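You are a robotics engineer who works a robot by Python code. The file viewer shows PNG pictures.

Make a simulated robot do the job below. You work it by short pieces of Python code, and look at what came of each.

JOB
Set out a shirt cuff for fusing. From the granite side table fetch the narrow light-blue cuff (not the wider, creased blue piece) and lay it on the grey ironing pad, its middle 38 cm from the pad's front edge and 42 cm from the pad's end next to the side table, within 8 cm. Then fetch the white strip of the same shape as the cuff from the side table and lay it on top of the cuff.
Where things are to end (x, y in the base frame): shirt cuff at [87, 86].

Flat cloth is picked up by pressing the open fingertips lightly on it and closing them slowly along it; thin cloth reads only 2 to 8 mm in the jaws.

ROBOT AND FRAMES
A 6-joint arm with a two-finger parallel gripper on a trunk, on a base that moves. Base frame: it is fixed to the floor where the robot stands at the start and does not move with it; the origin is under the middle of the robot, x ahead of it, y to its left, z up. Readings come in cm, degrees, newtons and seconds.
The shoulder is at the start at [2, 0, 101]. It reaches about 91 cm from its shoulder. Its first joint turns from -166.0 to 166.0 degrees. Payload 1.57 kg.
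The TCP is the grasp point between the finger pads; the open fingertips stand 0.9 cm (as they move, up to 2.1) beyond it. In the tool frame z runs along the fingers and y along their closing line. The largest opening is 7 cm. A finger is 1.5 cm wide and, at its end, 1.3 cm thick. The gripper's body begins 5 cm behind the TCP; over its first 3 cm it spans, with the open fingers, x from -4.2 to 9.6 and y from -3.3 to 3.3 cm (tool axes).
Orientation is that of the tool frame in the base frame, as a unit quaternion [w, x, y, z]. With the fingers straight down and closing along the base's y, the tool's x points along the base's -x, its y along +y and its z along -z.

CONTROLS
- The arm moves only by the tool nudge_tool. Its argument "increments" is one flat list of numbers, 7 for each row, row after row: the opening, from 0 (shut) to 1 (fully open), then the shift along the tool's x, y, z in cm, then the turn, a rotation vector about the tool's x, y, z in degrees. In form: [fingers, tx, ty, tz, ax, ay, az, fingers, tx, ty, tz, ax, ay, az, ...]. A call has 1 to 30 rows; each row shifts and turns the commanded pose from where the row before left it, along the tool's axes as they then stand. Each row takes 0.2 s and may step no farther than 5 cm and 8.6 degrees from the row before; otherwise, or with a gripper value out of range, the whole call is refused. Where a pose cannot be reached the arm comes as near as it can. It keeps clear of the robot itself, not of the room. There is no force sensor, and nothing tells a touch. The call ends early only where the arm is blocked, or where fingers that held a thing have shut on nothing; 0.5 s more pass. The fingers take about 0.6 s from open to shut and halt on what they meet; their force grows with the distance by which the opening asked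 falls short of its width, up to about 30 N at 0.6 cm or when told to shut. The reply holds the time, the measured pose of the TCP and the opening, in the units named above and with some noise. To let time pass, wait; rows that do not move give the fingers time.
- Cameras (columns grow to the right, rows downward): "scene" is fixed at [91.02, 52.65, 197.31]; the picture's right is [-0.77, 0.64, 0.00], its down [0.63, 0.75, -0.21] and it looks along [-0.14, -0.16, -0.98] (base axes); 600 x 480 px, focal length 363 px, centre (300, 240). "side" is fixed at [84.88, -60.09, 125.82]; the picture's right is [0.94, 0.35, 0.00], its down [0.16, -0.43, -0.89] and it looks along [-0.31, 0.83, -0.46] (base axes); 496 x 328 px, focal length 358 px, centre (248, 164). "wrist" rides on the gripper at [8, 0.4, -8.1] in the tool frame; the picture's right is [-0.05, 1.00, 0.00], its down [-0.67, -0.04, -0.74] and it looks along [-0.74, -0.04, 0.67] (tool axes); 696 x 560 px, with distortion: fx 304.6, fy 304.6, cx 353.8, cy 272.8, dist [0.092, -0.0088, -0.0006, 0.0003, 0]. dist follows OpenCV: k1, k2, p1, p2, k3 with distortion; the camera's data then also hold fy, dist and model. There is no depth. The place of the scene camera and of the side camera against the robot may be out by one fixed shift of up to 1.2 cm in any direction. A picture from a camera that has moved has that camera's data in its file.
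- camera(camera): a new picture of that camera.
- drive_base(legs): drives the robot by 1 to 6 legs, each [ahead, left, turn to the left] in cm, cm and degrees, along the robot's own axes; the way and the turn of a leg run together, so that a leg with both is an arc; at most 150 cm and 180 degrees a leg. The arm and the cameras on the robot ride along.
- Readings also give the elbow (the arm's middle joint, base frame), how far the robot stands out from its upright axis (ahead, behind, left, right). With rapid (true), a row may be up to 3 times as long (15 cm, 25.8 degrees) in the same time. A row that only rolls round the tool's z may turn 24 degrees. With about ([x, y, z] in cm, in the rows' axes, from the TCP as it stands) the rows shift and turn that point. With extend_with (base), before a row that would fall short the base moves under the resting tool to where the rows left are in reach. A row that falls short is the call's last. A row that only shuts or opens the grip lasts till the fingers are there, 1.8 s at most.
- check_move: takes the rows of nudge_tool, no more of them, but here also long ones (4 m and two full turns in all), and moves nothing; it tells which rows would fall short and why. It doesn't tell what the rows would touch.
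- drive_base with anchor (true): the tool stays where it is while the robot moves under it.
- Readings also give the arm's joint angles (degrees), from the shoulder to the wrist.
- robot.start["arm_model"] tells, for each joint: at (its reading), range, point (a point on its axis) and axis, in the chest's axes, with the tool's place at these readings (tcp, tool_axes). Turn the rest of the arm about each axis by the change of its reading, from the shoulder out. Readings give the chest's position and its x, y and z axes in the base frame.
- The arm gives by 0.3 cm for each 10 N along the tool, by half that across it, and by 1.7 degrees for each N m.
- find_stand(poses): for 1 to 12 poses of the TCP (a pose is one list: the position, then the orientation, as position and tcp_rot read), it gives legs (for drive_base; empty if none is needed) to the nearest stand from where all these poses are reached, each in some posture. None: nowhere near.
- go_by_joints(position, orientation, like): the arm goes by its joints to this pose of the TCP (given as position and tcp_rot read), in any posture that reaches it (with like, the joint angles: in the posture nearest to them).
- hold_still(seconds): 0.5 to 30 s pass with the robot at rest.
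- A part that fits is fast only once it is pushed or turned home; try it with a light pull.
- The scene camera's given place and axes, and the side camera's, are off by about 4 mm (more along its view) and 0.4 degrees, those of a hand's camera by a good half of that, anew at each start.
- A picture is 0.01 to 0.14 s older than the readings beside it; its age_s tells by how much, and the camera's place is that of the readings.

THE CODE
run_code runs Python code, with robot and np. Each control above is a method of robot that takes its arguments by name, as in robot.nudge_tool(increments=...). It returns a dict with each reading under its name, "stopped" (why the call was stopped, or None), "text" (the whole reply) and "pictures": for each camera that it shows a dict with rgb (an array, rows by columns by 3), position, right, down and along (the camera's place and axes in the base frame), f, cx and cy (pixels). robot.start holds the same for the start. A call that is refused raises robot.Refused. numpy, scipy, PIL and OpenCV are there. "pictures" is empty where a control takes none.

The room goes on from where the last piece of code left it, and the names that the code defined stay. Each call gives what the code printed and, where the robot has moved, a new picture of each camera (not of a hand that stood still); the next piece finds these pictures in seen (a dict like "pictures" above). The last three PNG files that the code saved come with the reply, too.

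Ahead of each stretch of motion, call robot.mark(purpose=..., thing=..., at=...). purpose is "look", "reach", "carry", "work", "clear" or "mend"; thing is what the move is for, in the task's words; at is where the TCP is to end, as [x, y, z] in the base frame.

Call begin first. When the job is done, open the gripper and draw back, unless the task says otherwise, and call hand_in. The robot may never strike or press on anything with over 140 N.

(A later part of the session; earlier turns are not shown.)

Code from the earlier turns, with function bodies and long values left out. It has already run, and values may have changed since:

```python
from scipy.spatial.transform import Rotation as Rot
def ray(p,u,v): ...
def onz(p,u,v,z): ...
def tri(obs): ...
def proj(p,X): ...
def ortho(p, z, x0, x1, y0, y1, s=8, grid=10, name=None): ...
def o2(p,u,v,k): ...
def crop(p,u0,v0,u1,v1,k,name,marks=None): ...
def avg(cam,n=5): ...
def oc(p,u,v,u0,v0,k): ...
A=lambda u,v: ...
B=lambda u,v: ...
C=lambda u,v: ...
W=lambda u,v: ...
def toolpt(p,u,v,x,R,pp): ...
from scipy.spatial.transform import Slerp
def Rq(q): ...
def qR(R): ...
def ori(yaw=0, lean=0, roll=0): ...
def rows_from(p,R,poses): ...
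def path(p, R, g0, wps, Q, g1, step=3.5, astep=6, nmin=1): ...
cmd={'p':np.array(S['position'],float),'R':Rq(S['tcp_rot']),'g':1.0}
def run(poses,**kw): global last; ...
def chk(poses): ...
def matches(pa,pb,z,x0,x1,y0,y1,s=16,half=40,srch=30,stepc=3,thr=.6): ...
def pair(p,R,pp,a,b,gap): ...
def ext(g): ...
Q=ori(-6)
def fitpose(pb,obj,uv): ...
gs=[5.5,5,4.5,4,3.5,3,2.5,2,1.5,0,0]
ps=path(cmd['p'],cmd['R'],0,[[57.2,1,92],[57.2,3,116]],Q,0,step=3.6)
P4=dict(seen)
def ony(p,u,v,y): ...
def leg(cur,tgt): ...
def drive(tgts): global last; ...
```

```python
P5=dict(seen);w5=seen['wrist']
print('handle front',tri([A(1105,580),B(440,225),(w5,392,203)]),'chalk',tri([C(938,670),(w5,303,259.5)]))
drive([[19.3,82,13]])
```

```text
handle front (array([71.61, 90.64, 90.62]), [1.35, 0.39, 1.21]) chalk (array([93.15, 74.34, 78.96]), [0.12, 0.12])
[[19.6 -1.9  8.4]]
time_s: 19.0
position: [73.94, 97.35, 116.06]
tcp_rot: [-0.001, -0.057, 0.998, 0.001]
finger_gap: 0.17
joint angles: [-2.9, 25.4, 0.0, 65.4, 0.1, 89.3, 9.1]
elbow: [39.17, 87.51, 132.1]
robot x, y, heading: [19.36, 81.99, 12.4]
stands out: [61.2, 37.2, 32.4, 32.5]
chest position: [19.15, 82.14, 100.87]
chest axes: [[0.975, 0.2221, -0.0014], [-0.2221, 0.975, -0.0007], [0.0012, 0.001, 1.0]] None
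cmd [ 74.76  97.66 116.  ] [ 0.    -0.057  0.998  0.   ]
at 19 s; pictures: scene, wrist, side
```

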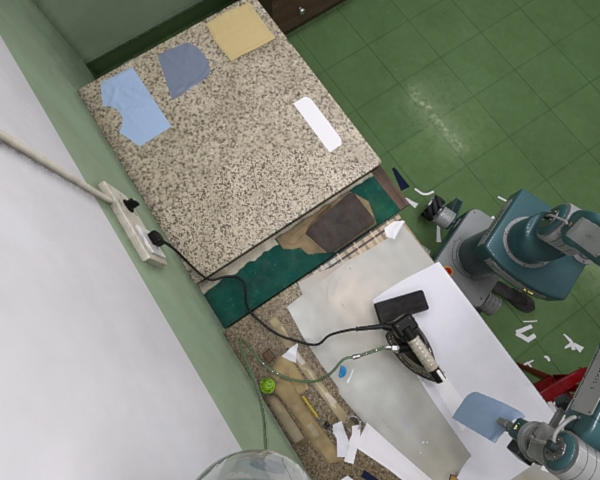

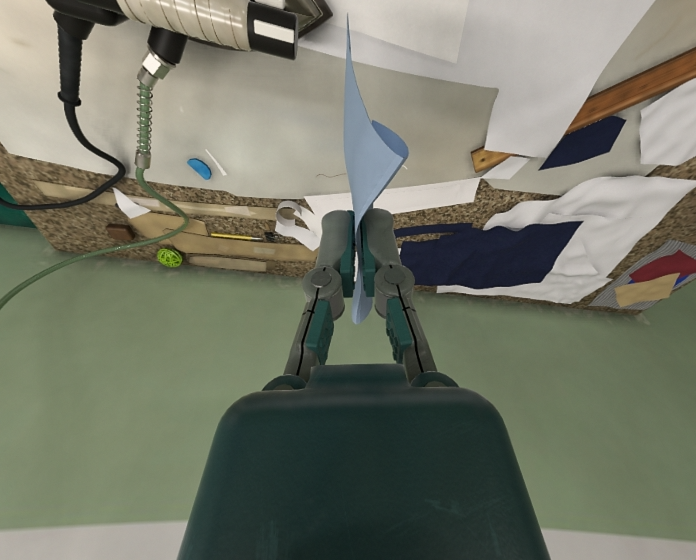

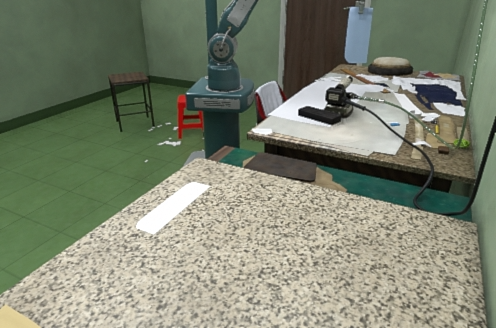

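```python
P6=dict(seen);w6=seen['wrist']
cmd['p']=np.array([74.15,97.45,116.0])
M=matches(w5,w6,78.4,72,120,50,130,s=12,half=24,thr=.8,stepc=4)
for m in M: print(m[0][:2].round(1),(m[1]-m[0])[:2].round(2),round(m[2],2),m[3],m[4])
print('ferrule',tri([C(1195,940),(w6,143,160),(w5,281,270)]),'chalk',tri([C(938,670),(w5,303,259.5),(w6,200,169)]))
print('nut',tri([(w6,155,66),(w5,297,224)]),'handle',tri([(w6,297,35),(w5,396,204)]))
ortho(w6,78.4,60,115,50,130,14,5,'a.png');ortho(w5,78.4,50,115,40,130,12,5,'b.png');
```

```text
[115.5  65.5] [0.34 0.23] 0.94 [114.39  66.21  79.41] 0.03
[115.5  61.5] [1.   0.27] 0.88 [113.29  63.06  80.51] 0.05
[115.5  57.5] [ 0.13 -0.08] 0.8 [115.47  57.51  78.47] 0.04
[111.5  69.5] [ 0.27 -1.73] 0.96 [114.82  67.16  75.66] 0.64
[111.5  65.5] [ 0.17 -0.06] 0.96 [111.37  65.57  78.58] 0.04
[111.5  61.5] [ 0.33 -0.02] 0.9 [111.03  61.84  78.93] 0.05
[107.5 113.5] [ 0.03 -0.04] 0.99 [107.52 113.48  78.39] 0.02
[107.5  69.5] [ 0.19 -0.01] 0.9 [107.25  69.65  78.71] 0.03
[107.5  65.5] [0.17 0.23] 0.92 [106.81  66.04  79.11] 0.05
[107.5  61.5] [ 0.24 -0.15] 0.97 [107.43  61.53  78.57] 0.08
[107.5  57.5] [ 0.19 -0.14] 0.95 [107.47  57.5   78.51] 0.06
[103.5 125.5] [ 0.15 -0.  ] 0.99 [103.25 125.27  78.72] 0.03
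[103.5 121.5] [ 0.01 -0.03] 0.99 [103.53 121.5   78.38] 0.01
[103.5 117.5] [-0.03 -0.02] 0.96 [103.59 117.55  78.29] 0.01
[103.5 113.5] [-0.07 -0.02] 0.99 [103.65 113.58  78.21] 0.01
[103.5 109.5] [-0.05 -0.01] 0.99 [103.61 109.55  78.26] 0.01
[103.5  65.5] [ 0.08 -0.73] 0.9 [104.61  64.46  77.31] 0.25
[103.5  61.5] [ 0.16 -0.16] 0.99 [103.54  61.44  78.44] 0.07
[103.5  57.5] [ 0.17 -0.08] 0.99 [103.4   57.59  78.58] 0.05
[ 99.5 125.5] [ 0.24 -0.02] 0.97 [ 99.12 125.11  78.94] 0.05
[ 99.5 121.5] [-0.08 -0.04] 0.95 [ 99.68 121.64  78.15] 0.0
[ 99.5 117.5] [-0.06 -0.05] 0.96 [ 99.65 117.58  78.2 ] 0.01
[ 99.5 113.5] [-0.04 -0.08] 0.99 [ 99.63 113.54  78.23] 0.02
[ 99.5 109.5] [-0.02 -0.09] 0.99 [ 99.63 109.51  78.24] 0.03
[99.5 69.5] [ 0.11 -0.19] 0.91 [99.65 69.35 78.29] 0.08
[99.5 65.5] [ 0.15 -0.58] 0.86 [100.15  64.8   77.75] 0.22
[99.5 61.5] [ 0.11 -0.16] 0.99 [99.59 61.39 78.36] 0.06
[99.5 57.5] [ 0.14 -0.11] 0.99 [99.47 57.52 78.5 ] 0.05
[ 95.5 125.5] [ 0.03 -0.04] 0.96 [ 95.49 125.47  78.42] 0.02
[ 95.5 121.5] [-0.05 -0.06] 0.96 [ 95.62 121.59  78.21] 0.01
[ 95.5 117.5] [-0.04 -0.08] 0.98 [ 95.62 117.55  78.23] 0.02
[ 95.5 109.5] [ 0.5  -1.92] 0.99 [ 95.91 108.61  78.22] 0.98
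[ 95.5 105.5] [ 0.57 -2.26] 0.89 [ 96.2  104.49  77.9 ] 1.16
[95.5 73.5] [ 0.18 -0.21] 0.95 [95.58 73.39 78.4 ] 0.1
[95.5 61.5] [ 0.51 -0.42] 0.88 [95.43 61.52 78.76] 0.21
[95.5 57.5] [ 0.19 -0.25] 0.99 [95.57 57.38 78.41] 0.1
[ 91.5 125.5] [0.07 0.07] 0.99 [ 91.4  125.42  78.57] 0.02
[ 91.5 121.5] [0.22 0.13] 0.98 [ 91.19 121.22  78.95] 0.02
[ 91.5 117.5] [0.31 0.02] 0.98 [ 91.13 117.14  79.1 ] 0.05
[ 91.5 113.5] [ 0.17 -0.08] 0.99 [ 91.36 113.33  78.7 ] 0.06
[91.5 73.5] [0.34 0.02] 0.91 [91.16 73.79 79.07] 0.04
[91.5 61.5] [1.76 0.8 ] 0.81 [89.21 64.67 82.52] 0.0
[91.5 57.5] [2.36 1.09] 0.95 [88.5  62.12 83.79] 0.0
[ 87.5 125.5] [ 0.33 -0.12] 0.94 [ 87.18 124.92  79.14] 0.11
[ 87.5 121.5] [0.41 0.18] 0.99 [ 87.02 120.95  79.42] 0.0
[ 87.5 117.5] [0.31 0.11] 0.98 [ 87.15 117.15  79.16] 0.01
[87.5 57.5] [1.13 2.24] 0.96 [84.92 62.2  83.17] 0.5
[ 83.5 117.5] [-0.41 -0.1 ] 0.98 [ 83.88 118.01  77.37] 0.05
[83.5 65.5] [2.41 2.41] 0.91 [80.65 70.61 85.22] 0.4
[ 79.5 117.5] [ 0.13 -0.01] 0.99 [ 79.43 117.35  78.68] 0.03
[ 79.5 113.5] [-0.09 -2.23] 0.99 [ 80.12 112.94  77.13] 1.01
[ 79.5 109.5] [0.16 0.19] 1.0 [ 79.33 109.42  78.9 ] 0.06
[ 79.5 105.5] [0.16 0.04] 0.97 [ 79.4  105.42  78.77] 0.01
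[ 79.5 101.5] [0.16 0.18] 0.94 [ 79.33 101.5   78.91] 0.05
[79.5 85.5] [-0.43 -1.69] 0.83 [80.65 84.13 75.49] 0.67
[79.5 81.5] [-1.44 -0.71] 0.88 [80.72 80.11 74.29] 0.01
[79.5 77.5] [-0.89 -0.77] 0.82 [80.43 76.13 75.5 ] 0.15
ferrule (array([87.49, 72.3 , 87.38]), [0.05, 0.16, 0.21]) chalk (array([93.22, 74.36, 78.94]), [0.14, 0.11, 0.05])
nut (array([77.64, 77.49, 86.78]), [0.06, 0.06]) handle (array([73.24, 92.38, 89.54]), [0.04, 0.04])
at 19 s; pictures: a.png, b.png
```

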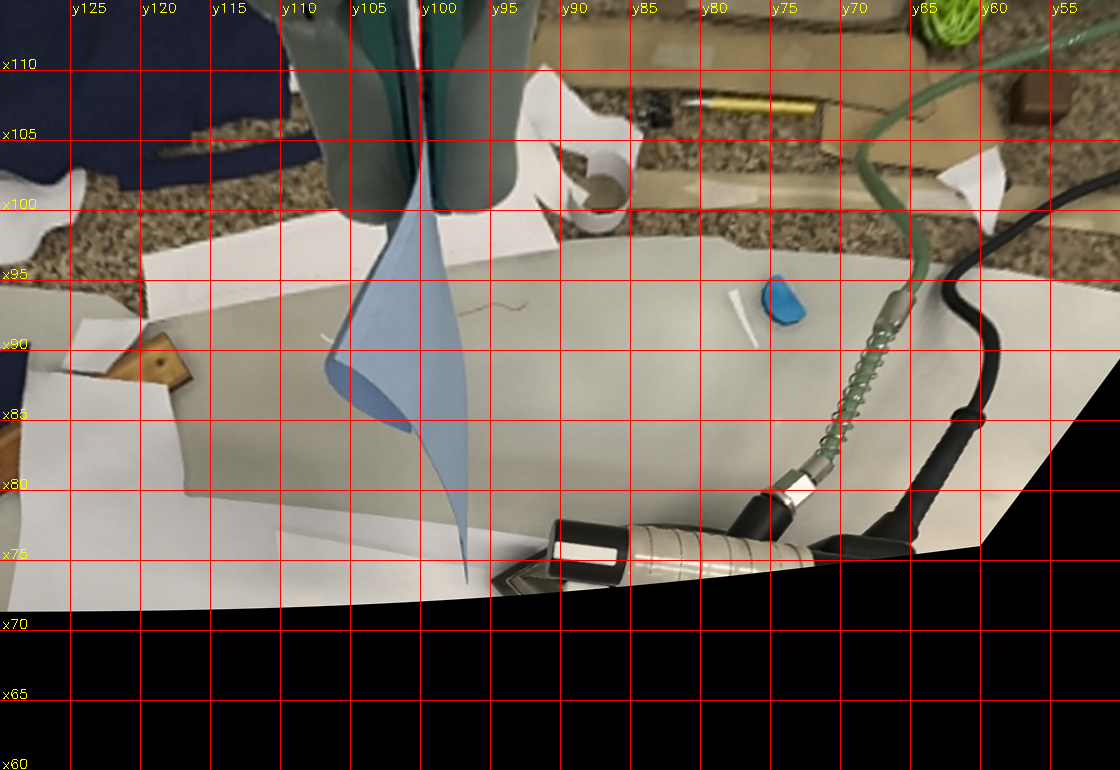

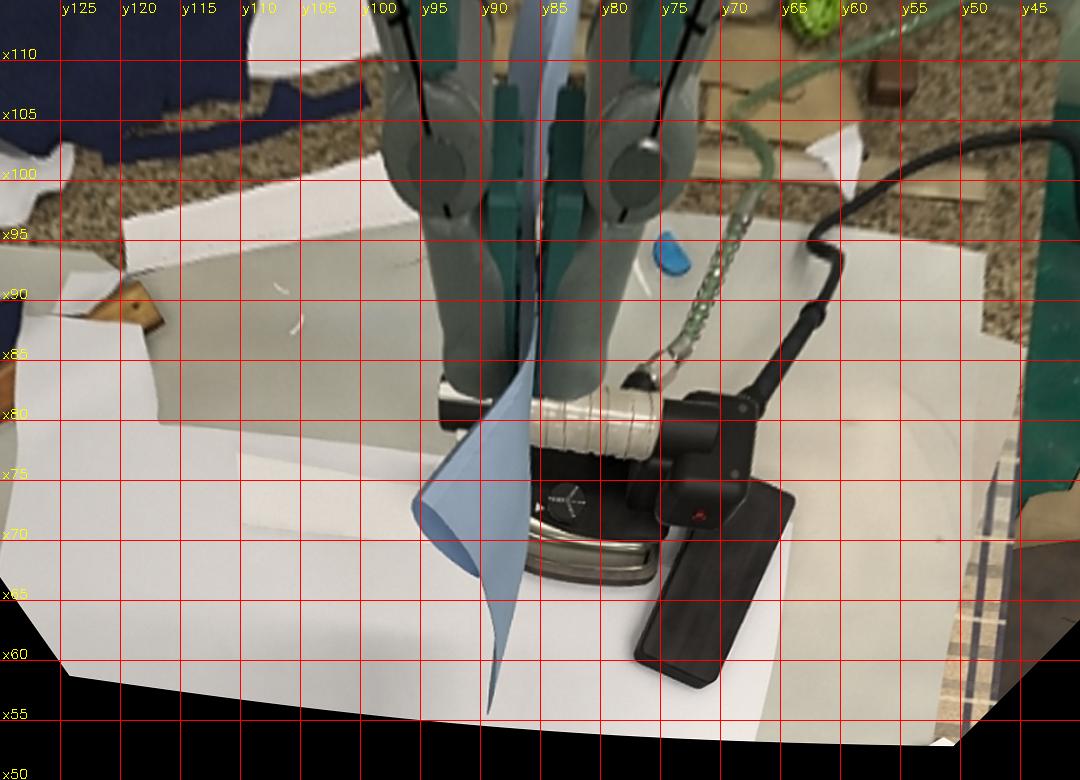

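```python
def path2(p,R,g0,wps,Q,g1,N):
    ctrl=np.array([p]+list(wps),float);from math import comb
    t=np.linspace(0,1,400);n=len(ctrl)-1
    c=sum(comb(n,i)*(t**i*(1-t)**(n-i))[:,None]*ctrl[i] for i in range(n+1))
    s=np.r_[0,np.cumsum(np.linalg.norm(np.diff(c,axis=0),axis=1))]
    sl=Slerp([0,1],Rot.concatenate([R,Q]));out=[]
    for k in range(1,N+1):
        u=k/N;e=min(1,0.12*u+0.88*(0.5-0.5*np.cos(np.pi*u)))
        out.append((g0+(g1-g0)*e,np.array([np.interp(e*s[-1],s,c[:,j]) for j in range(3)]),sl(e)))
    return out
ps=path2(cmd['p'],cmd['R'],0,[[86,100,110],[88,92,101],[86.5,76.6,100.3]],ori(-6),0,18)
for p in ps[::2]:print(p[1].round(1))
t=robot.check_move(increments=rows_from(cmd['p'],cmd['R'],ps))['text'];print(t)
if t.startswith('every row'): r7=run(ps)
```

```text
[ 74.6  97.5 115.8]
[ 76.5  97.8 114.7]
[ 79.7  97.8 112.5]
[ 83.2  96.4 109.1]
[ 85.7  92.9 105.5]
[ 86.8  88.  102.7]
[ 86.9  83.2 101.2]
[ 86.7  79.3 100.5]
[ 86.5  77.1 100.3]
every row is in reach
time_s: 24.8
position: [86.23, 76.53, 100.48]
tcp_rot: [-0.002, 0.049, 0.999, 0.002]
finger_gap: 0.17
joint angles: [17.9, 47.8, 0.0, 52.6, 0.1, 79.6, 0.5]
elbow: [50.23, 79.61, 122.12]
joints allow a turn about the tool's z of: [170.0, -170.0]
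robot x, y, heading: [19.38, 81.98, 12.4]
stands out: [69.2, 37.2, 32.4, 32.5]
chest position: [19.31, 81.87, 100.84]
chest axes: [[0.9751, 0.2218, -0.0017], [-0.2218, 0.9751, 0.0001], [0.0017, 0.0003, 1.0]]
cmd [ 86.5  76.6 100.3] [0.    0.052 0.999 0.   ] stopped None
at 25 s; pictures: scene, wrist, side
```

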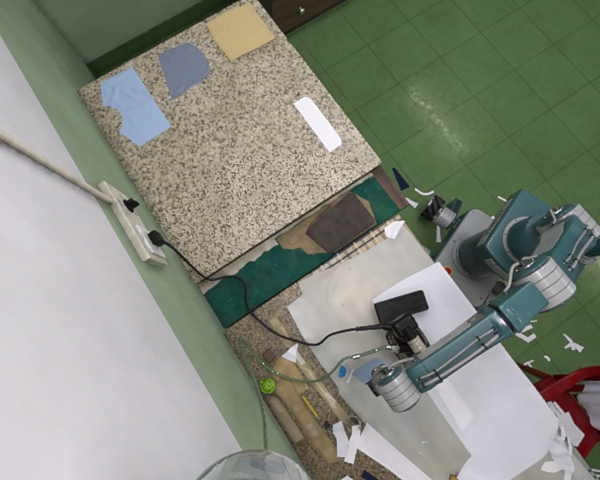

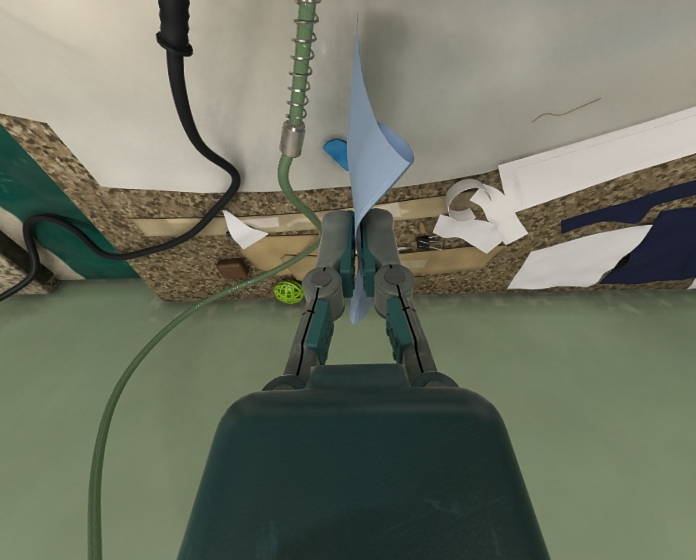

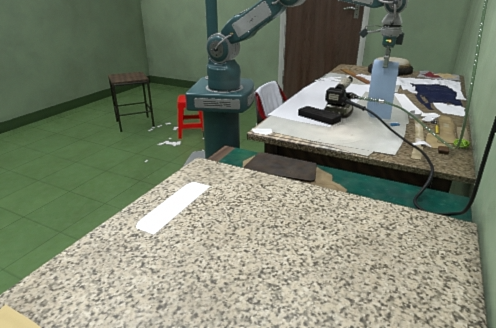

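```python
P7=dict(seen);w7=seen['wrist']
U=np.array([np.sin(np.radians(6)),np.cos(np.radians(6)),0]);O=np.array([86.5,76.6,80.55]);Q=ori(-6)
dh=[(0.1,19.1),(0.6,18.3),(1.6,17.3),(2.9,16.1),(4.3,14.8),(5.7,13.4),(7.1,12),(8.5,10.6),(9.9,9.2),(11.3,7.8),(12.6,6.6),(13.6,5.8)]
r8=run([(0,O+U*d+[0,0,h],Q) for d,h in dh])
```

```text
time_s: 28.6
position: [87.49, 90.18, 86.4]
tcp_rot: [0.0, 0.049, 0.999, 0.0]
finger_gap: 0.17
joint angles: [6.2, 57.5, 0.0, 57.1, 0.1, 65.4, 12.2]
elbow: [53.39, 86.2, 117.44]
joints allow a turn about the tool's z of: [160.0, -180.0]
robot x, y, heading: [19.38, 81.98, 12.4]
stands out: [73.1, 37.2, 32.4, 32.5]
chest position: [19.46, 82.08, 100.88]
chest axes: [[0.9751, 0.2219, -0.0019], [-0.2219, 0.9751, -0.0004], [0.0018, 0.0008, 1.0]]
cmd [87.92 90.13 86.35] [0.    0.052 0.999 0.   ] stopped None
at 29 s; pictures: scene, wrist, side
```

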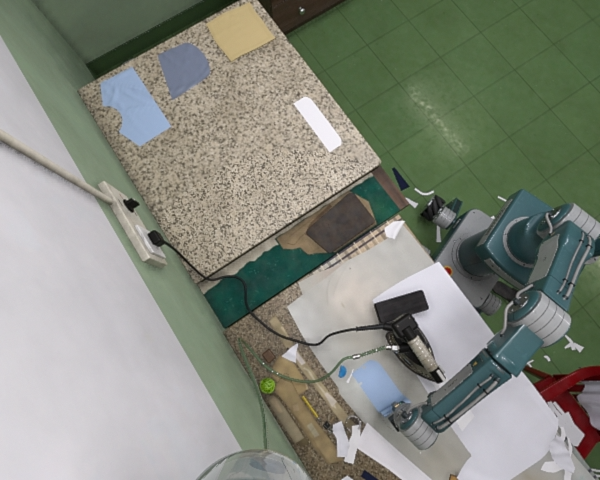

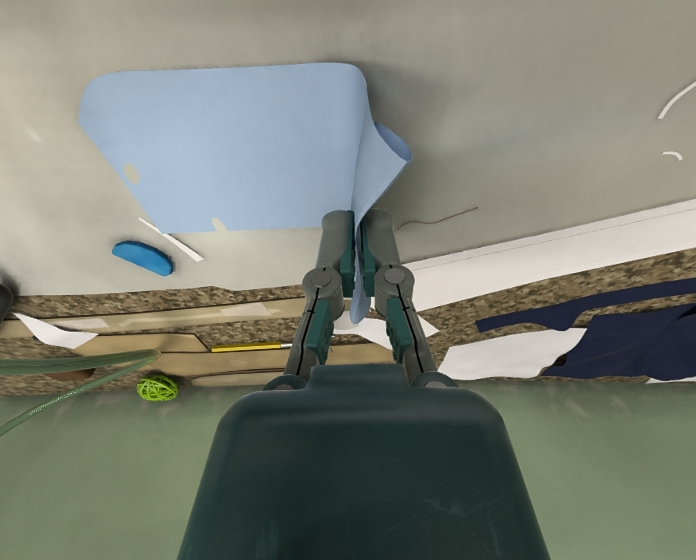

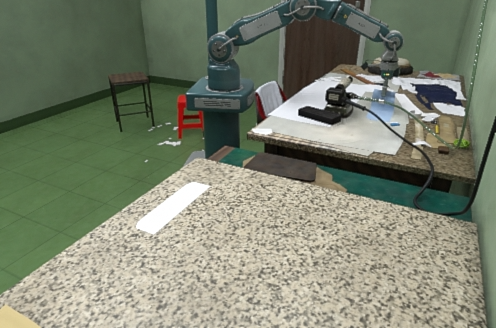

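```python
P8=dict(seen);w8=seen['wrist'];print(w7['position'],w8['position'])
for wa in (w7,w6):
  M=matches(wa,w8,78.5,84,106,64,114,s=16,half=24,srch=20,thr=.85,stepc=2.5)
  print('--')
  for m in M:
    if m[4]<.12: print(m[0][:2].round(1),round(m[2],2),m[3],m[4])
ortho(w8,78.5,75,105,65,115,22,5,'a.png');
```

```text
[ 78.56  77.84 108.64] [79.61 91.33 94.74]
--
[103.2 106.2] 1.0 [104.19 106.85  77.87] 0.01
[103.2 103.8] 0.99 [104.11 104.21  77.93] 0.02
[103.2 101.2] 0.98 [104.07 101.61  77.97] 0.03
[103.2  98.8] 1.0 [104.01  99.    78.  ] 0.02
[103.2  96.2] 1.0 [104.02  96.42  78.  ] 0.02
[103.2  81.2] 0.94 [103.8   81.02  78.14] 0.01
[103.2  68.8] 0.85 [103.88  68.05  77.99] 0.08
[100.8 106.2] 1.0 [101.59 106.85  77.87] 0.02
[100.8 103.8] 1.0 [101.55 104.23  77.9 ] 0.02
[100.8 101.2] 1.0 [101.55 101.63  77.91] 0.02
[100.8  98.8] 1.0 [101.53  99.03  77.93] 0.03
[100.8  81.2] 0.98 [101.11  81.11  78.27] 0.04
[95.8 93.8] 0.95 [95.42 93.74 78.93] 0.09
[95.8 71.2] 0.96 [95.96 70.97 78.27] 0.02
[93.2 71.2] 0.89 [92.75 72.1  79.2 ] 0.07
[90.8 73.8] 0.94 [90.61 74.08 78.81] 0.06
--
[103.2 111.2] 0.99 [103.79 111.74  78.1 ] 0.03
[103.2 108.8] 0.99 [103.82 109.21  78.07] 0.04
[103.2  81.2] 0.93 [103.33  81.23  78.46] 0.02
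[103.2  78.8] 0.98 [103.37  78.72  78.43] 0.03
[103.2  76.2] 0.97 [103.36  76.19  78.43] 0.0
[103.2  73.8] 0.97 [103.39  73.64  78.41] 0.0
[103.2  71.2] 0.95 [103.22  71.31  78.54] 0.02
[100.8 108.8] 0.98 [101.27 109.23  78.06] 0.05
[100.8  81.2] 0.98 [100.75  81.29  78.52] 0.04
[100.8  78.8] 0.99 [100.7   78.82  78.56] 0.03
[100.8  76.2] 0.98 [100.79  76.22  78.47] 0.0
[100.8  73.8] 0.98 [100.79  73.72  78.48] 0.0
[100.8  71.2] 0.97 [100.81  71.2   78.46] 0.0
[ 98.2 108.8] 0.99 [ 98.69 109.18  78.09] 0.02
[98.2 81.2] 0.97 [98.03 81.36 78.69] 0.01
[98.2 78.8] 0.97 [98.04 78.9  78.69] 0.0
[98.2 76.2] 0.93 [98.17 76.27 78.54] 0.04
[98.2 73.8] 0.9 [98.23 73.72 78.48] 0.04
[98.2 71.2] 0.89 [98.26 71.17 78.44] 0.05
[ 95.8 106.2] 0.99 [ 95.52 106.06  78.7 ] 0.02
[95.8 96.2] 0.99 [95.34 96.14 78.9 ] 0.02
[95.8 76.2] 0.99 [95.25 76.72 79.  ] 0.0
[95.8 73.8] 0.96 [95.13 74.41 79.11] 0.02
[95.8 71.2] 0.98 [95.78 71.08 78.37] 0.1
[95.8 68.8] 0.99 [95.83 68.46 78.29] 0.11
[93.2 78.8] 0.9 [92.68 79.32 79.22] 0.03
[93.2 76.2] 0.98 [92.79 76.74 79.03] 0.02
[93.2 73.8] 0.88 [92.78 74.36 79.06] 0.0
[93.2 71.2] 0.99 [92.56 72.23 79.29] 0.03
[90.8 73.8] 0.99 [90.39 74.3  79.  ] 0.02
at 29 s; pictures: a.png
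```

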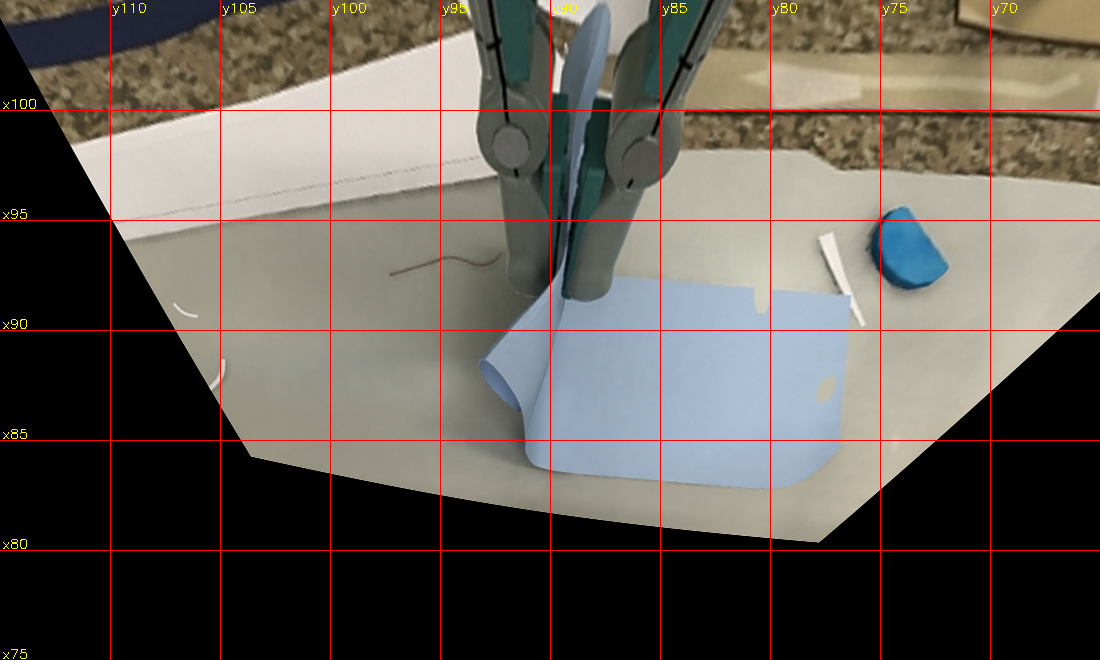

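```python
dh=[(14.5,5.0),(15.8,3.7),(16.9,2.4),(17.7,1.3),(18.15,0.5),(18.3,0.0)]
r9=run([(0,O+U*d+[0.3*(1-h/5.8),0,h],Q) for d,h in dh])
```

```text
time_s: 30.2
position: [88.33, 94.86, 80.8]
tcp_rot: [-0.001, 0.05, 0.999, 0.001]
finger_gap: 0.17
joint angles: [2.4, 65.4, 0.0, 51.2, 0.1, 63.4, 16.0]
elbow: [54.94, 88.98, 112.48]
joints allow a turn about the tool's z of: [150.0, -180.0]
robot x, y, heading: [19.38, 81.98, 12.4]
stands out: [74.8, 37.2, 32.4, 32.5]
chest position: [19.46, 82.1, 100.88]
chest axes: [[0.9751, 0.2218, -0.002], [-0.2218, 0.9751, -0.0006], [0.0018, 0.001, 1.0]]
cmd [88.71 94.8  80.55] [0.    0.052 0.999 0.   ] stopped None
at 30 s; pictures: scene, wrist, side
```

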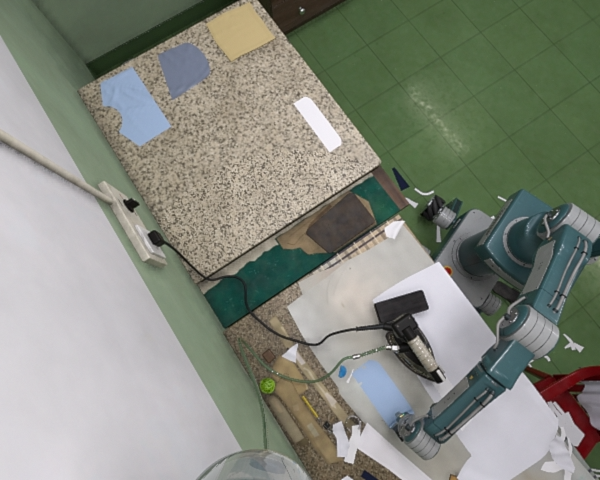

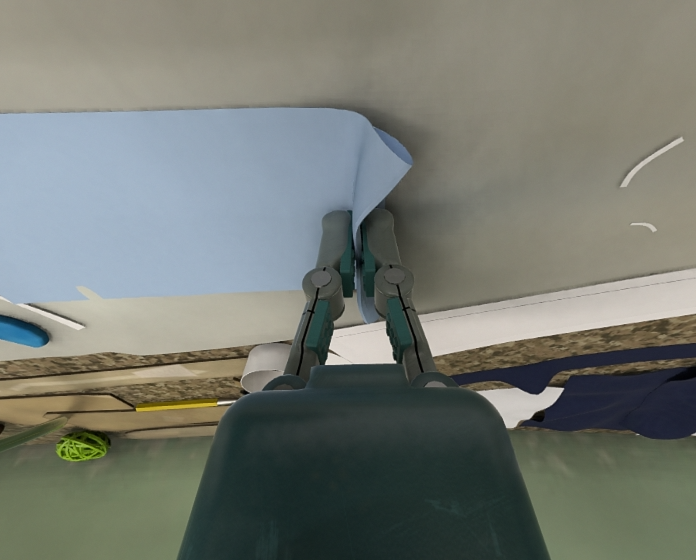

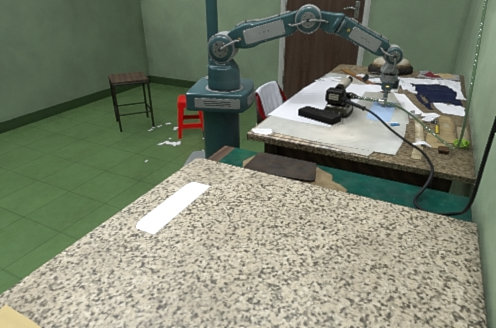

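```python
P9=dict(seen);w9=seen['wrist'];print(w9['position'])
crop(w9,290,90,450,340,5,'a.png');crop(w8,290,50,450,340,4,'b.png');crop(P4['side'],190,10,260,80,12,'c.png')
```

```text
[80.55 96.01 88.9 ]
at 30 s; pictures: a.png, b.png, c.png
```

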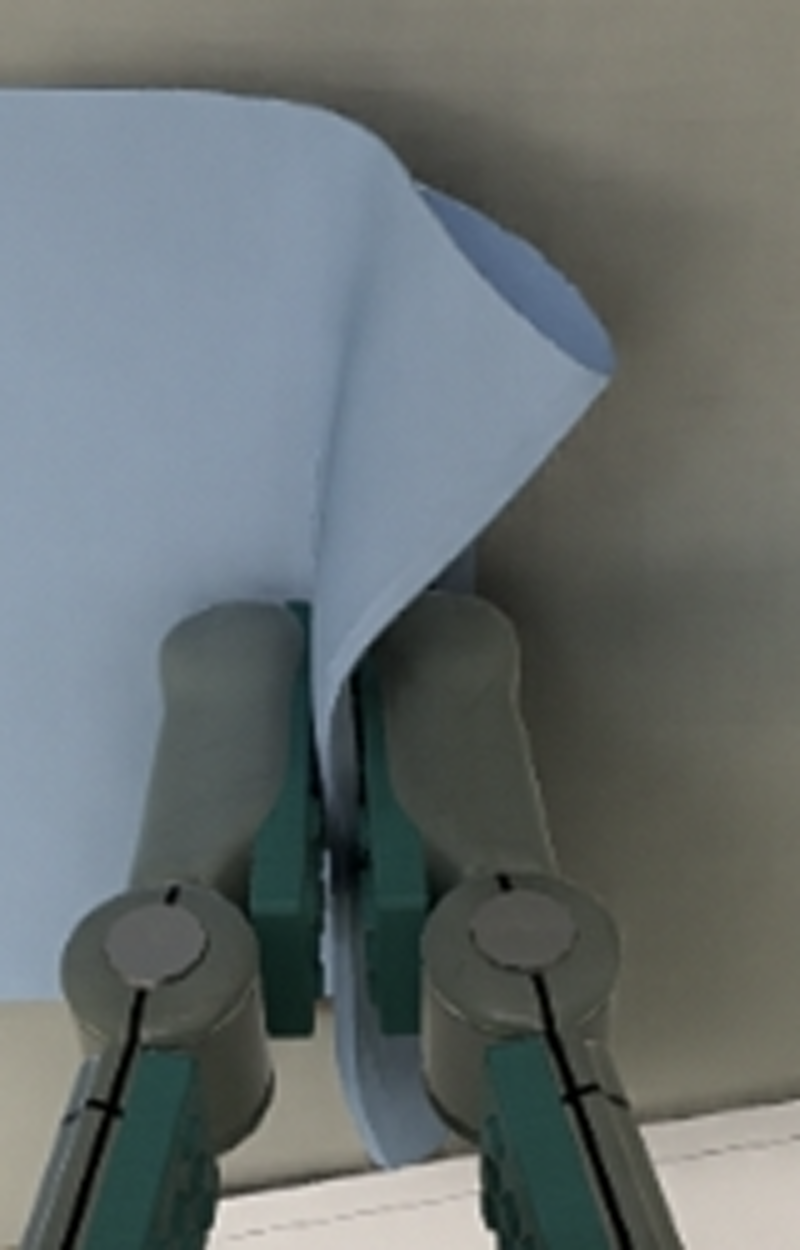

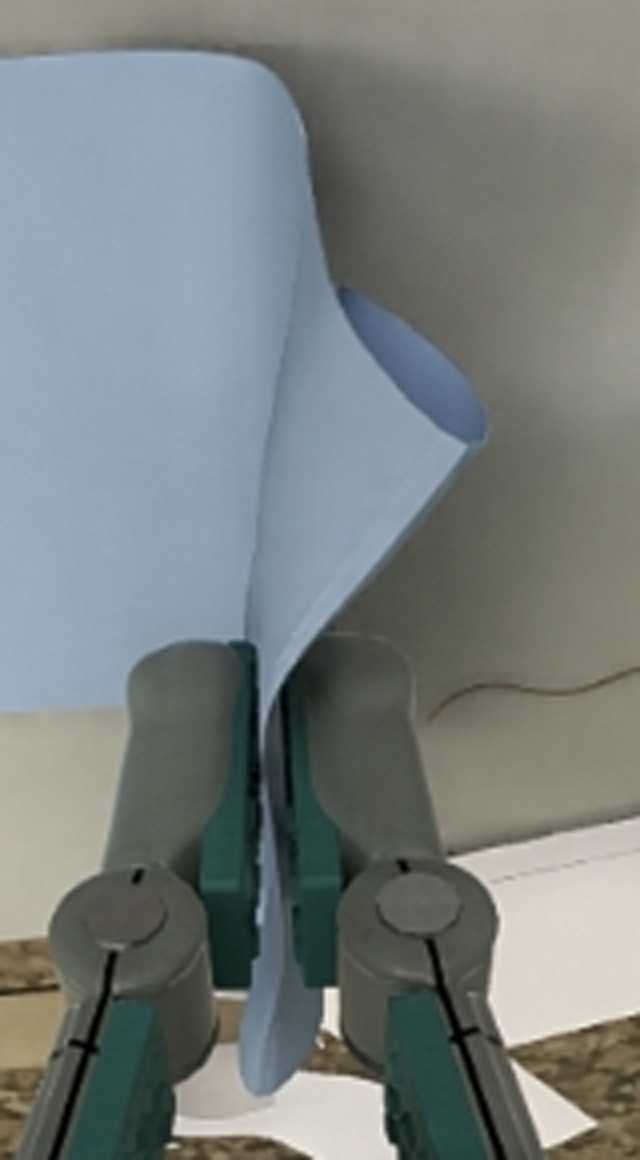

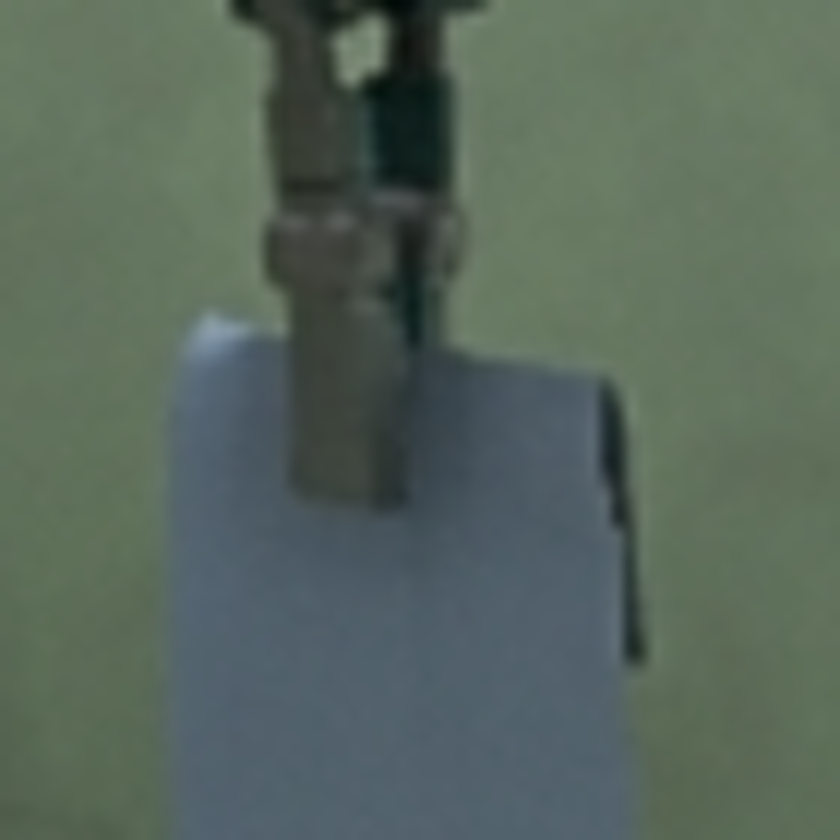

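```python
robot.mark(purpose='mend',thing='shirt cuff',at=[88.6,91.5,80.9])
dh=[(17.7,0.7),(16.9,1.2),(16.1,1.1),(15.4,0.7),(14.9,0.3)]
r10=run([(0,O+U*d+[0.3,0,h],Q) for d,h in dh])
crop(robot.camera(camera='wrist')['pictures']['wrist'],230,80,470,340,4,'a.png')
```

```text
time_s: 31.5
position: [88.13, 91.4, 80.91]
tcp_rot: [-0.001, 0.05, 0.999, 0.001]
finger_gap: 0.17
joint angles: [5.2, 63.3, 0.0, 54.8, 0.2, 61.8, 13.2]
elbow: [54.78, 87.13, 113.95]
joints allow a turn about the tool's z of: [160.0, -180.0]
robot x, y, heading: [19.38, 81.98, 12.4]
stands out: [73.9, 37.2, 32.4, 32.5]
chest position: [19.46, 82.08, 100.88]
chest axes: [[0.9751, 0.2219, -0.002], [-0.2219, 0.9751, -0.0005], [0.0018, 0.0009, 1.0]]
cmd [88.36 91.42 80.85] [0.    0.052 0.999 0.   ] stopped None
at 32 s; pictures: scene, wrist, side, a.png
```

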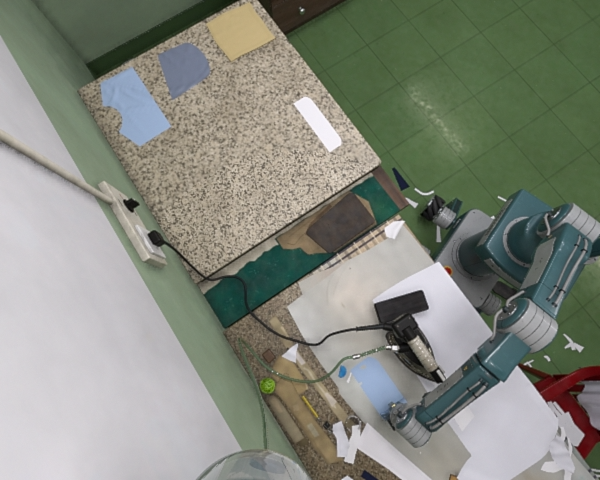

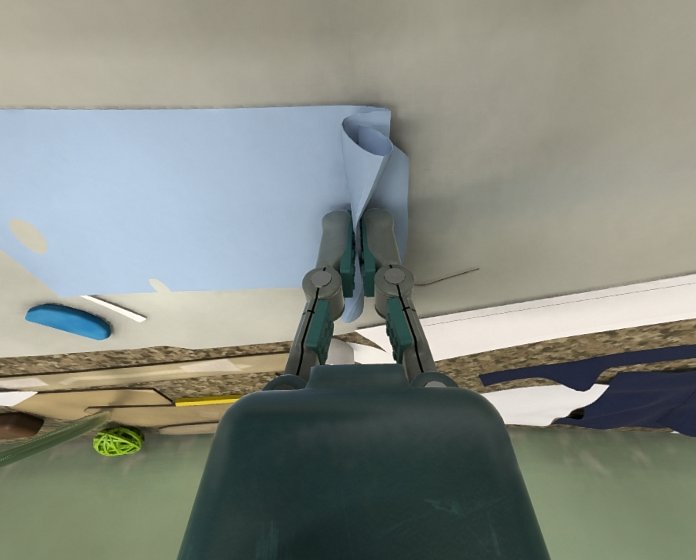

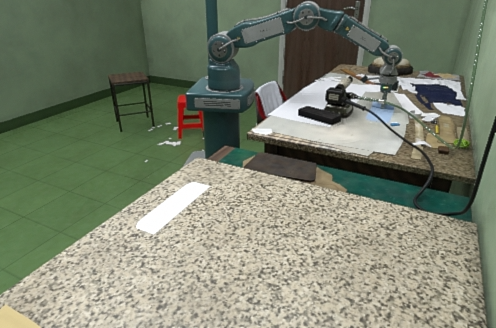

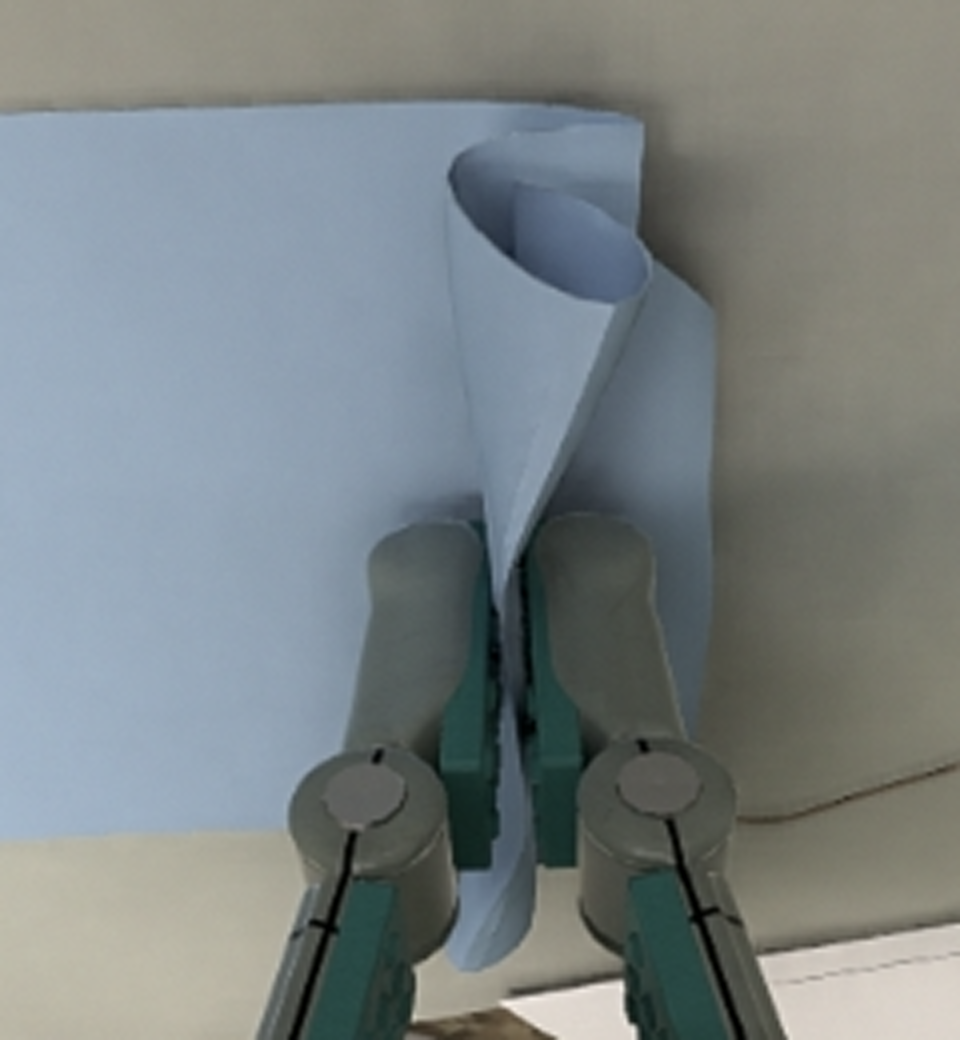

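```python
w10=seen['wrist'];c=onz(w10,61,296,78.7);print(w10['position'],c,onz(w8,162,233,78.7),(np.array(r10['position'])-c)@U)
dh=[(15.3,0.2),(16.0,0.2),(16.7,0.2),(17.2,0.18)]
r11=run([(0,O+U*d+[0.3,0,h],Q) for d,h in dh])
crop(robot.camera(camera='wrist')['pictures']['wrist'],230,80,470,340,4,'a.png')
```

```text
[80.12 92.5  89.23] [91.14104978 75.32938166 78.7       ] [91.42025235 76.58221432 78.7       ] 15.66784140709067
time_s: 32.7
position: [88.22, 93.82, 80.82]
tcp_rot: [-0.001, 0.05, 0.999, 0.001]
finger_gap: 0.17
joint angles: [3.2, 64.8, 0.0, 52.1, 0.1, 63.1, 15.2]
elbow: [55.17, 87.96, 113.03]
joints allow a turn about the tool's z of: [150.0, -180.0]
robot x, y, heading: [19.38, 81.98, 12.4]
stands out: [74.6, 37.2, 32.4, 32.5]
chest position: [19.46, 82.09, 100.88]
chest axes: [[0.9751, 0.2218, -0.002], [-0.2218, 0.9751, -0.0005], [0.0018, 0.0009, 1.0]]
cmd [88.6  93.71 80.73] [0.    0.052 0.999 0.   ] stopped None
at 33 s; pictures: scene, wrist, side, a.png
```

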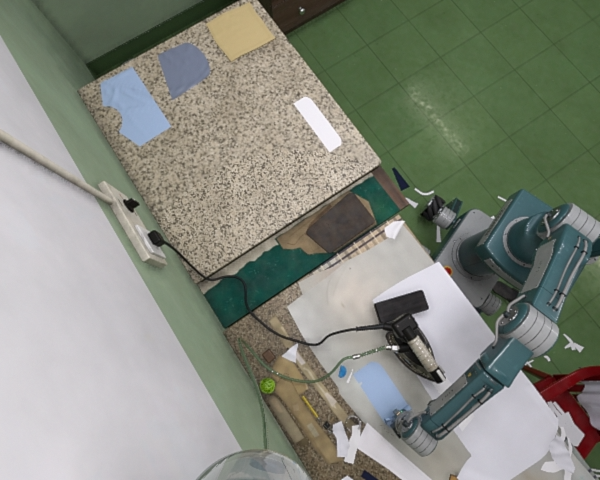

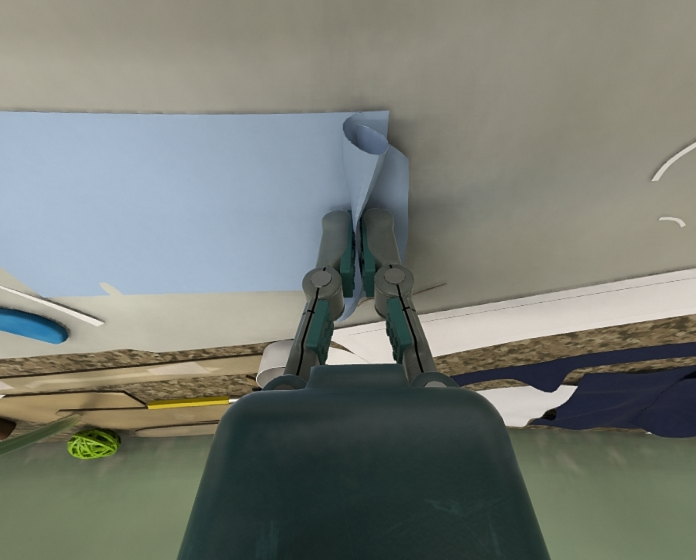

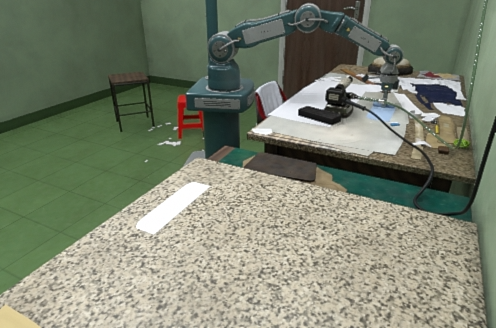

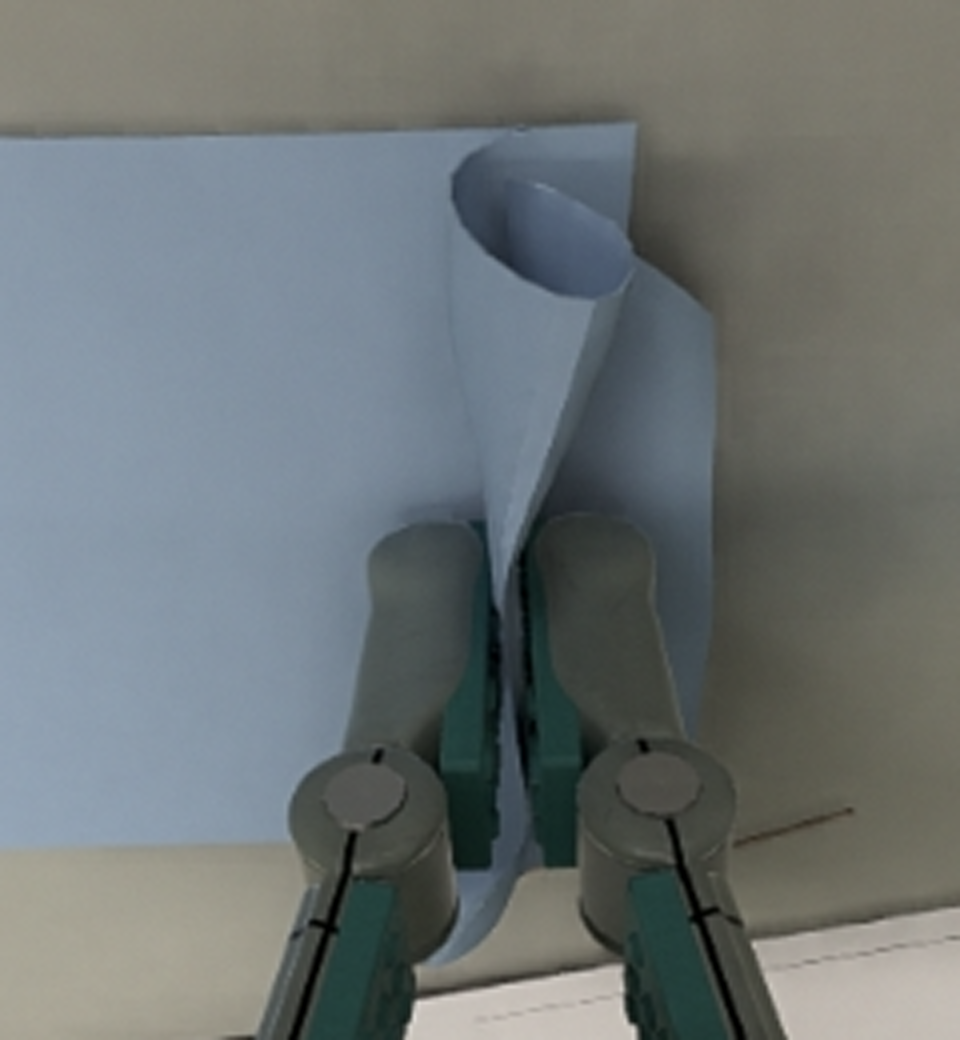

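```python
robot.mark(purpose='carry',thing='shirt cuff',at=[88.6,95,79.4])
B0=cmd['p'].copy();B0[2]=80.42
ps=[(0,B0,Q)]+[(g/7,B0+U*(1.3*g/7)+[0,0,ext(g)-ext(0)],Q) for g in [1.3,2,2.6,3.2,3.8,4.4,5,5.5,6,6.5,7]]
r12=run(ps)
crop(robot.camera(camera='wrist')['pictures']['wrist'],130,60,570,340,3,'a.png')
```

```text
time_s: 35.9
position: [88.47, 95.07, 79.41]
tcp_rot: [-0.002, 0.054, 0.999, -0.001]
finger_gap: 7.02
joint angles: [2.2, 66.7, 0.0, 50.6, 0.1, 62.8, 16.6]
elbow: [55.4, 88.83, 111.96]
joints allow a turn about the tool's z of: [150.0, -180.0]
robot x, y, heading: [19.38, 81.98, 12.4]
stands out: [74.9, 37.2, 32.4, 32.5]
chest position: [19.45, 82.09, 100.88]
chest axes: [[0.9751, 0.2218, -0.0019], [-0.2218, 0.9751, -0.0005], [0.0017, 0.001, 1.0]]
cmd [88.73 95.   79.24] [0.    0.052 0.999 0.   ] stopped None
at 36 s; pictures: scene, wrist, side, a.png
```

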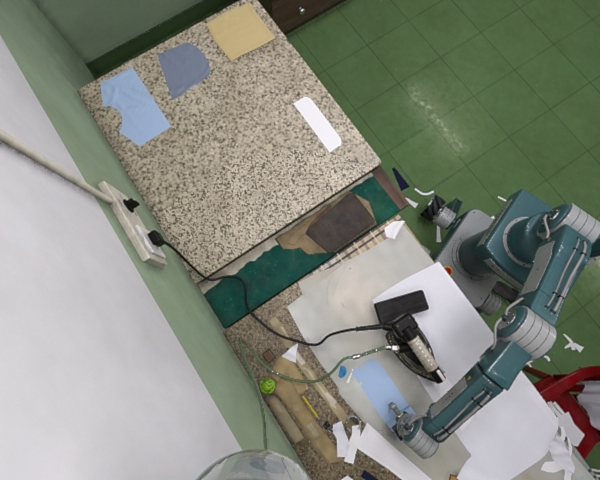

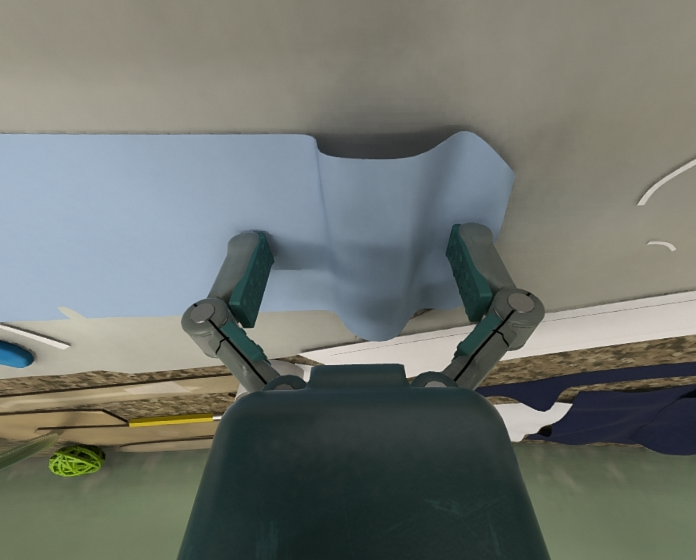

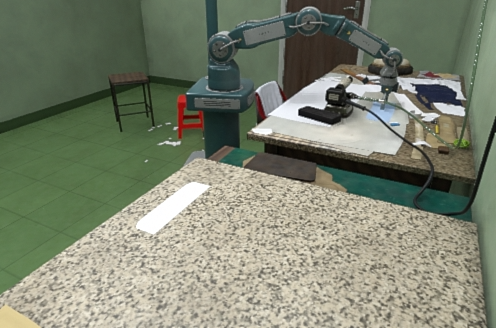

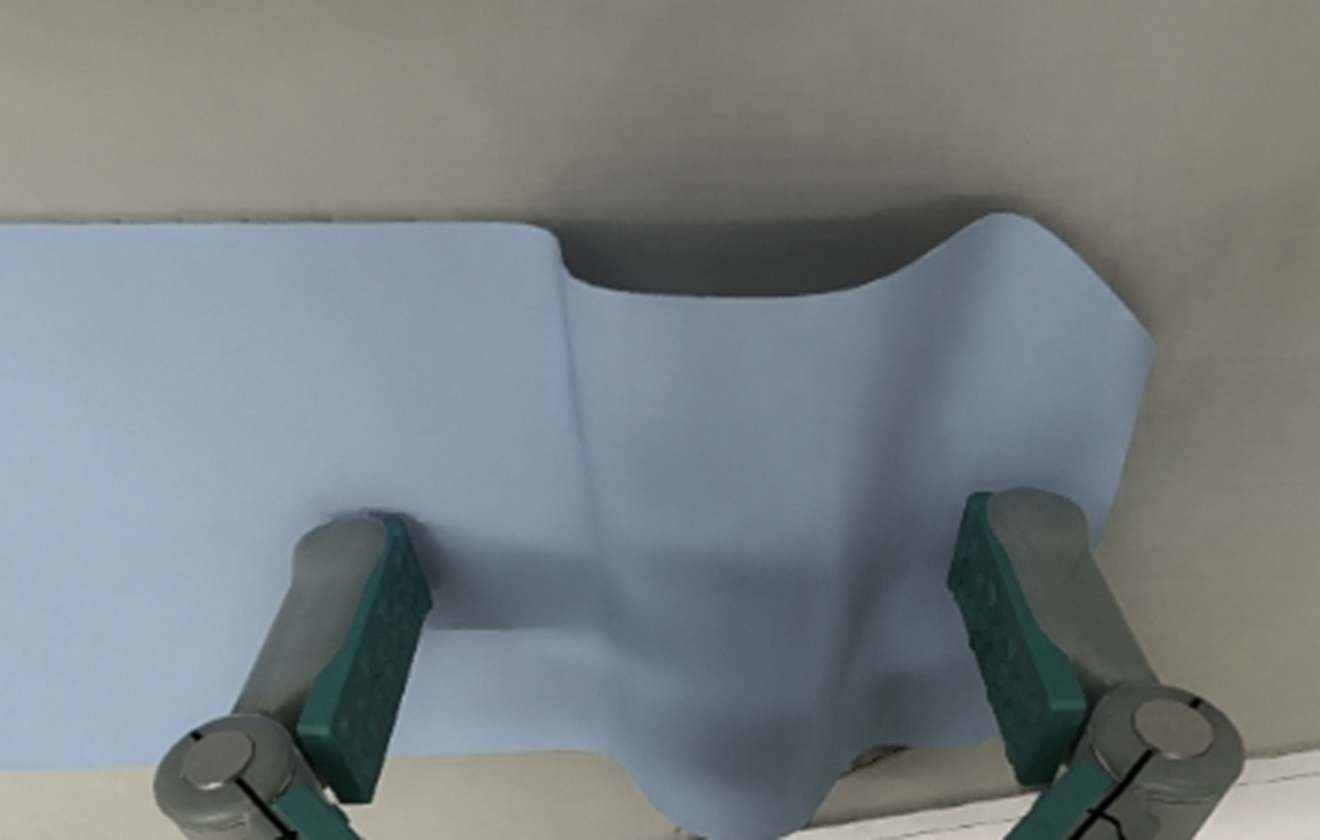

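```python
robot.mark(purpose='clear',thing='shirt cuff',at=[75,97,102])
p=cmd['p'].copy()
r13=run([(1,p+[0,0,h],Q) for h in (0.4,1.4,3)])
```

```text
time_s: 36.8
position: [88.45, 95.1, 82.42]
tcp_rot: [-0.001, 0.054, 0.999, -0.001]
finger_gap: 7.02
joint angles: [2.3, 64.2, 0.0, 50.6, 0.1, 65.2, 16.6]
elbow: [54.94, 88.81, 113.13]
joints allow a turn about the tool's z of: [150.0, -180.0]
robot x, y, heading: [19.38, 81.99, 12.4]
stands out: [75.0, 37.2, 32.4, 32.5]
chest position: [19.46, 82.1, 100.88]
chest axes: [[0.9751, 0.2219, -0.002], [-0.2219, 0.9751, -0.0006], [0.0018, 0.001, 1.0]]
cmd [88.73 95.   82.24] [0.    0.052 0.999 0.   ] stopped None
at 37 s; pictures: scene, wrist, side
```

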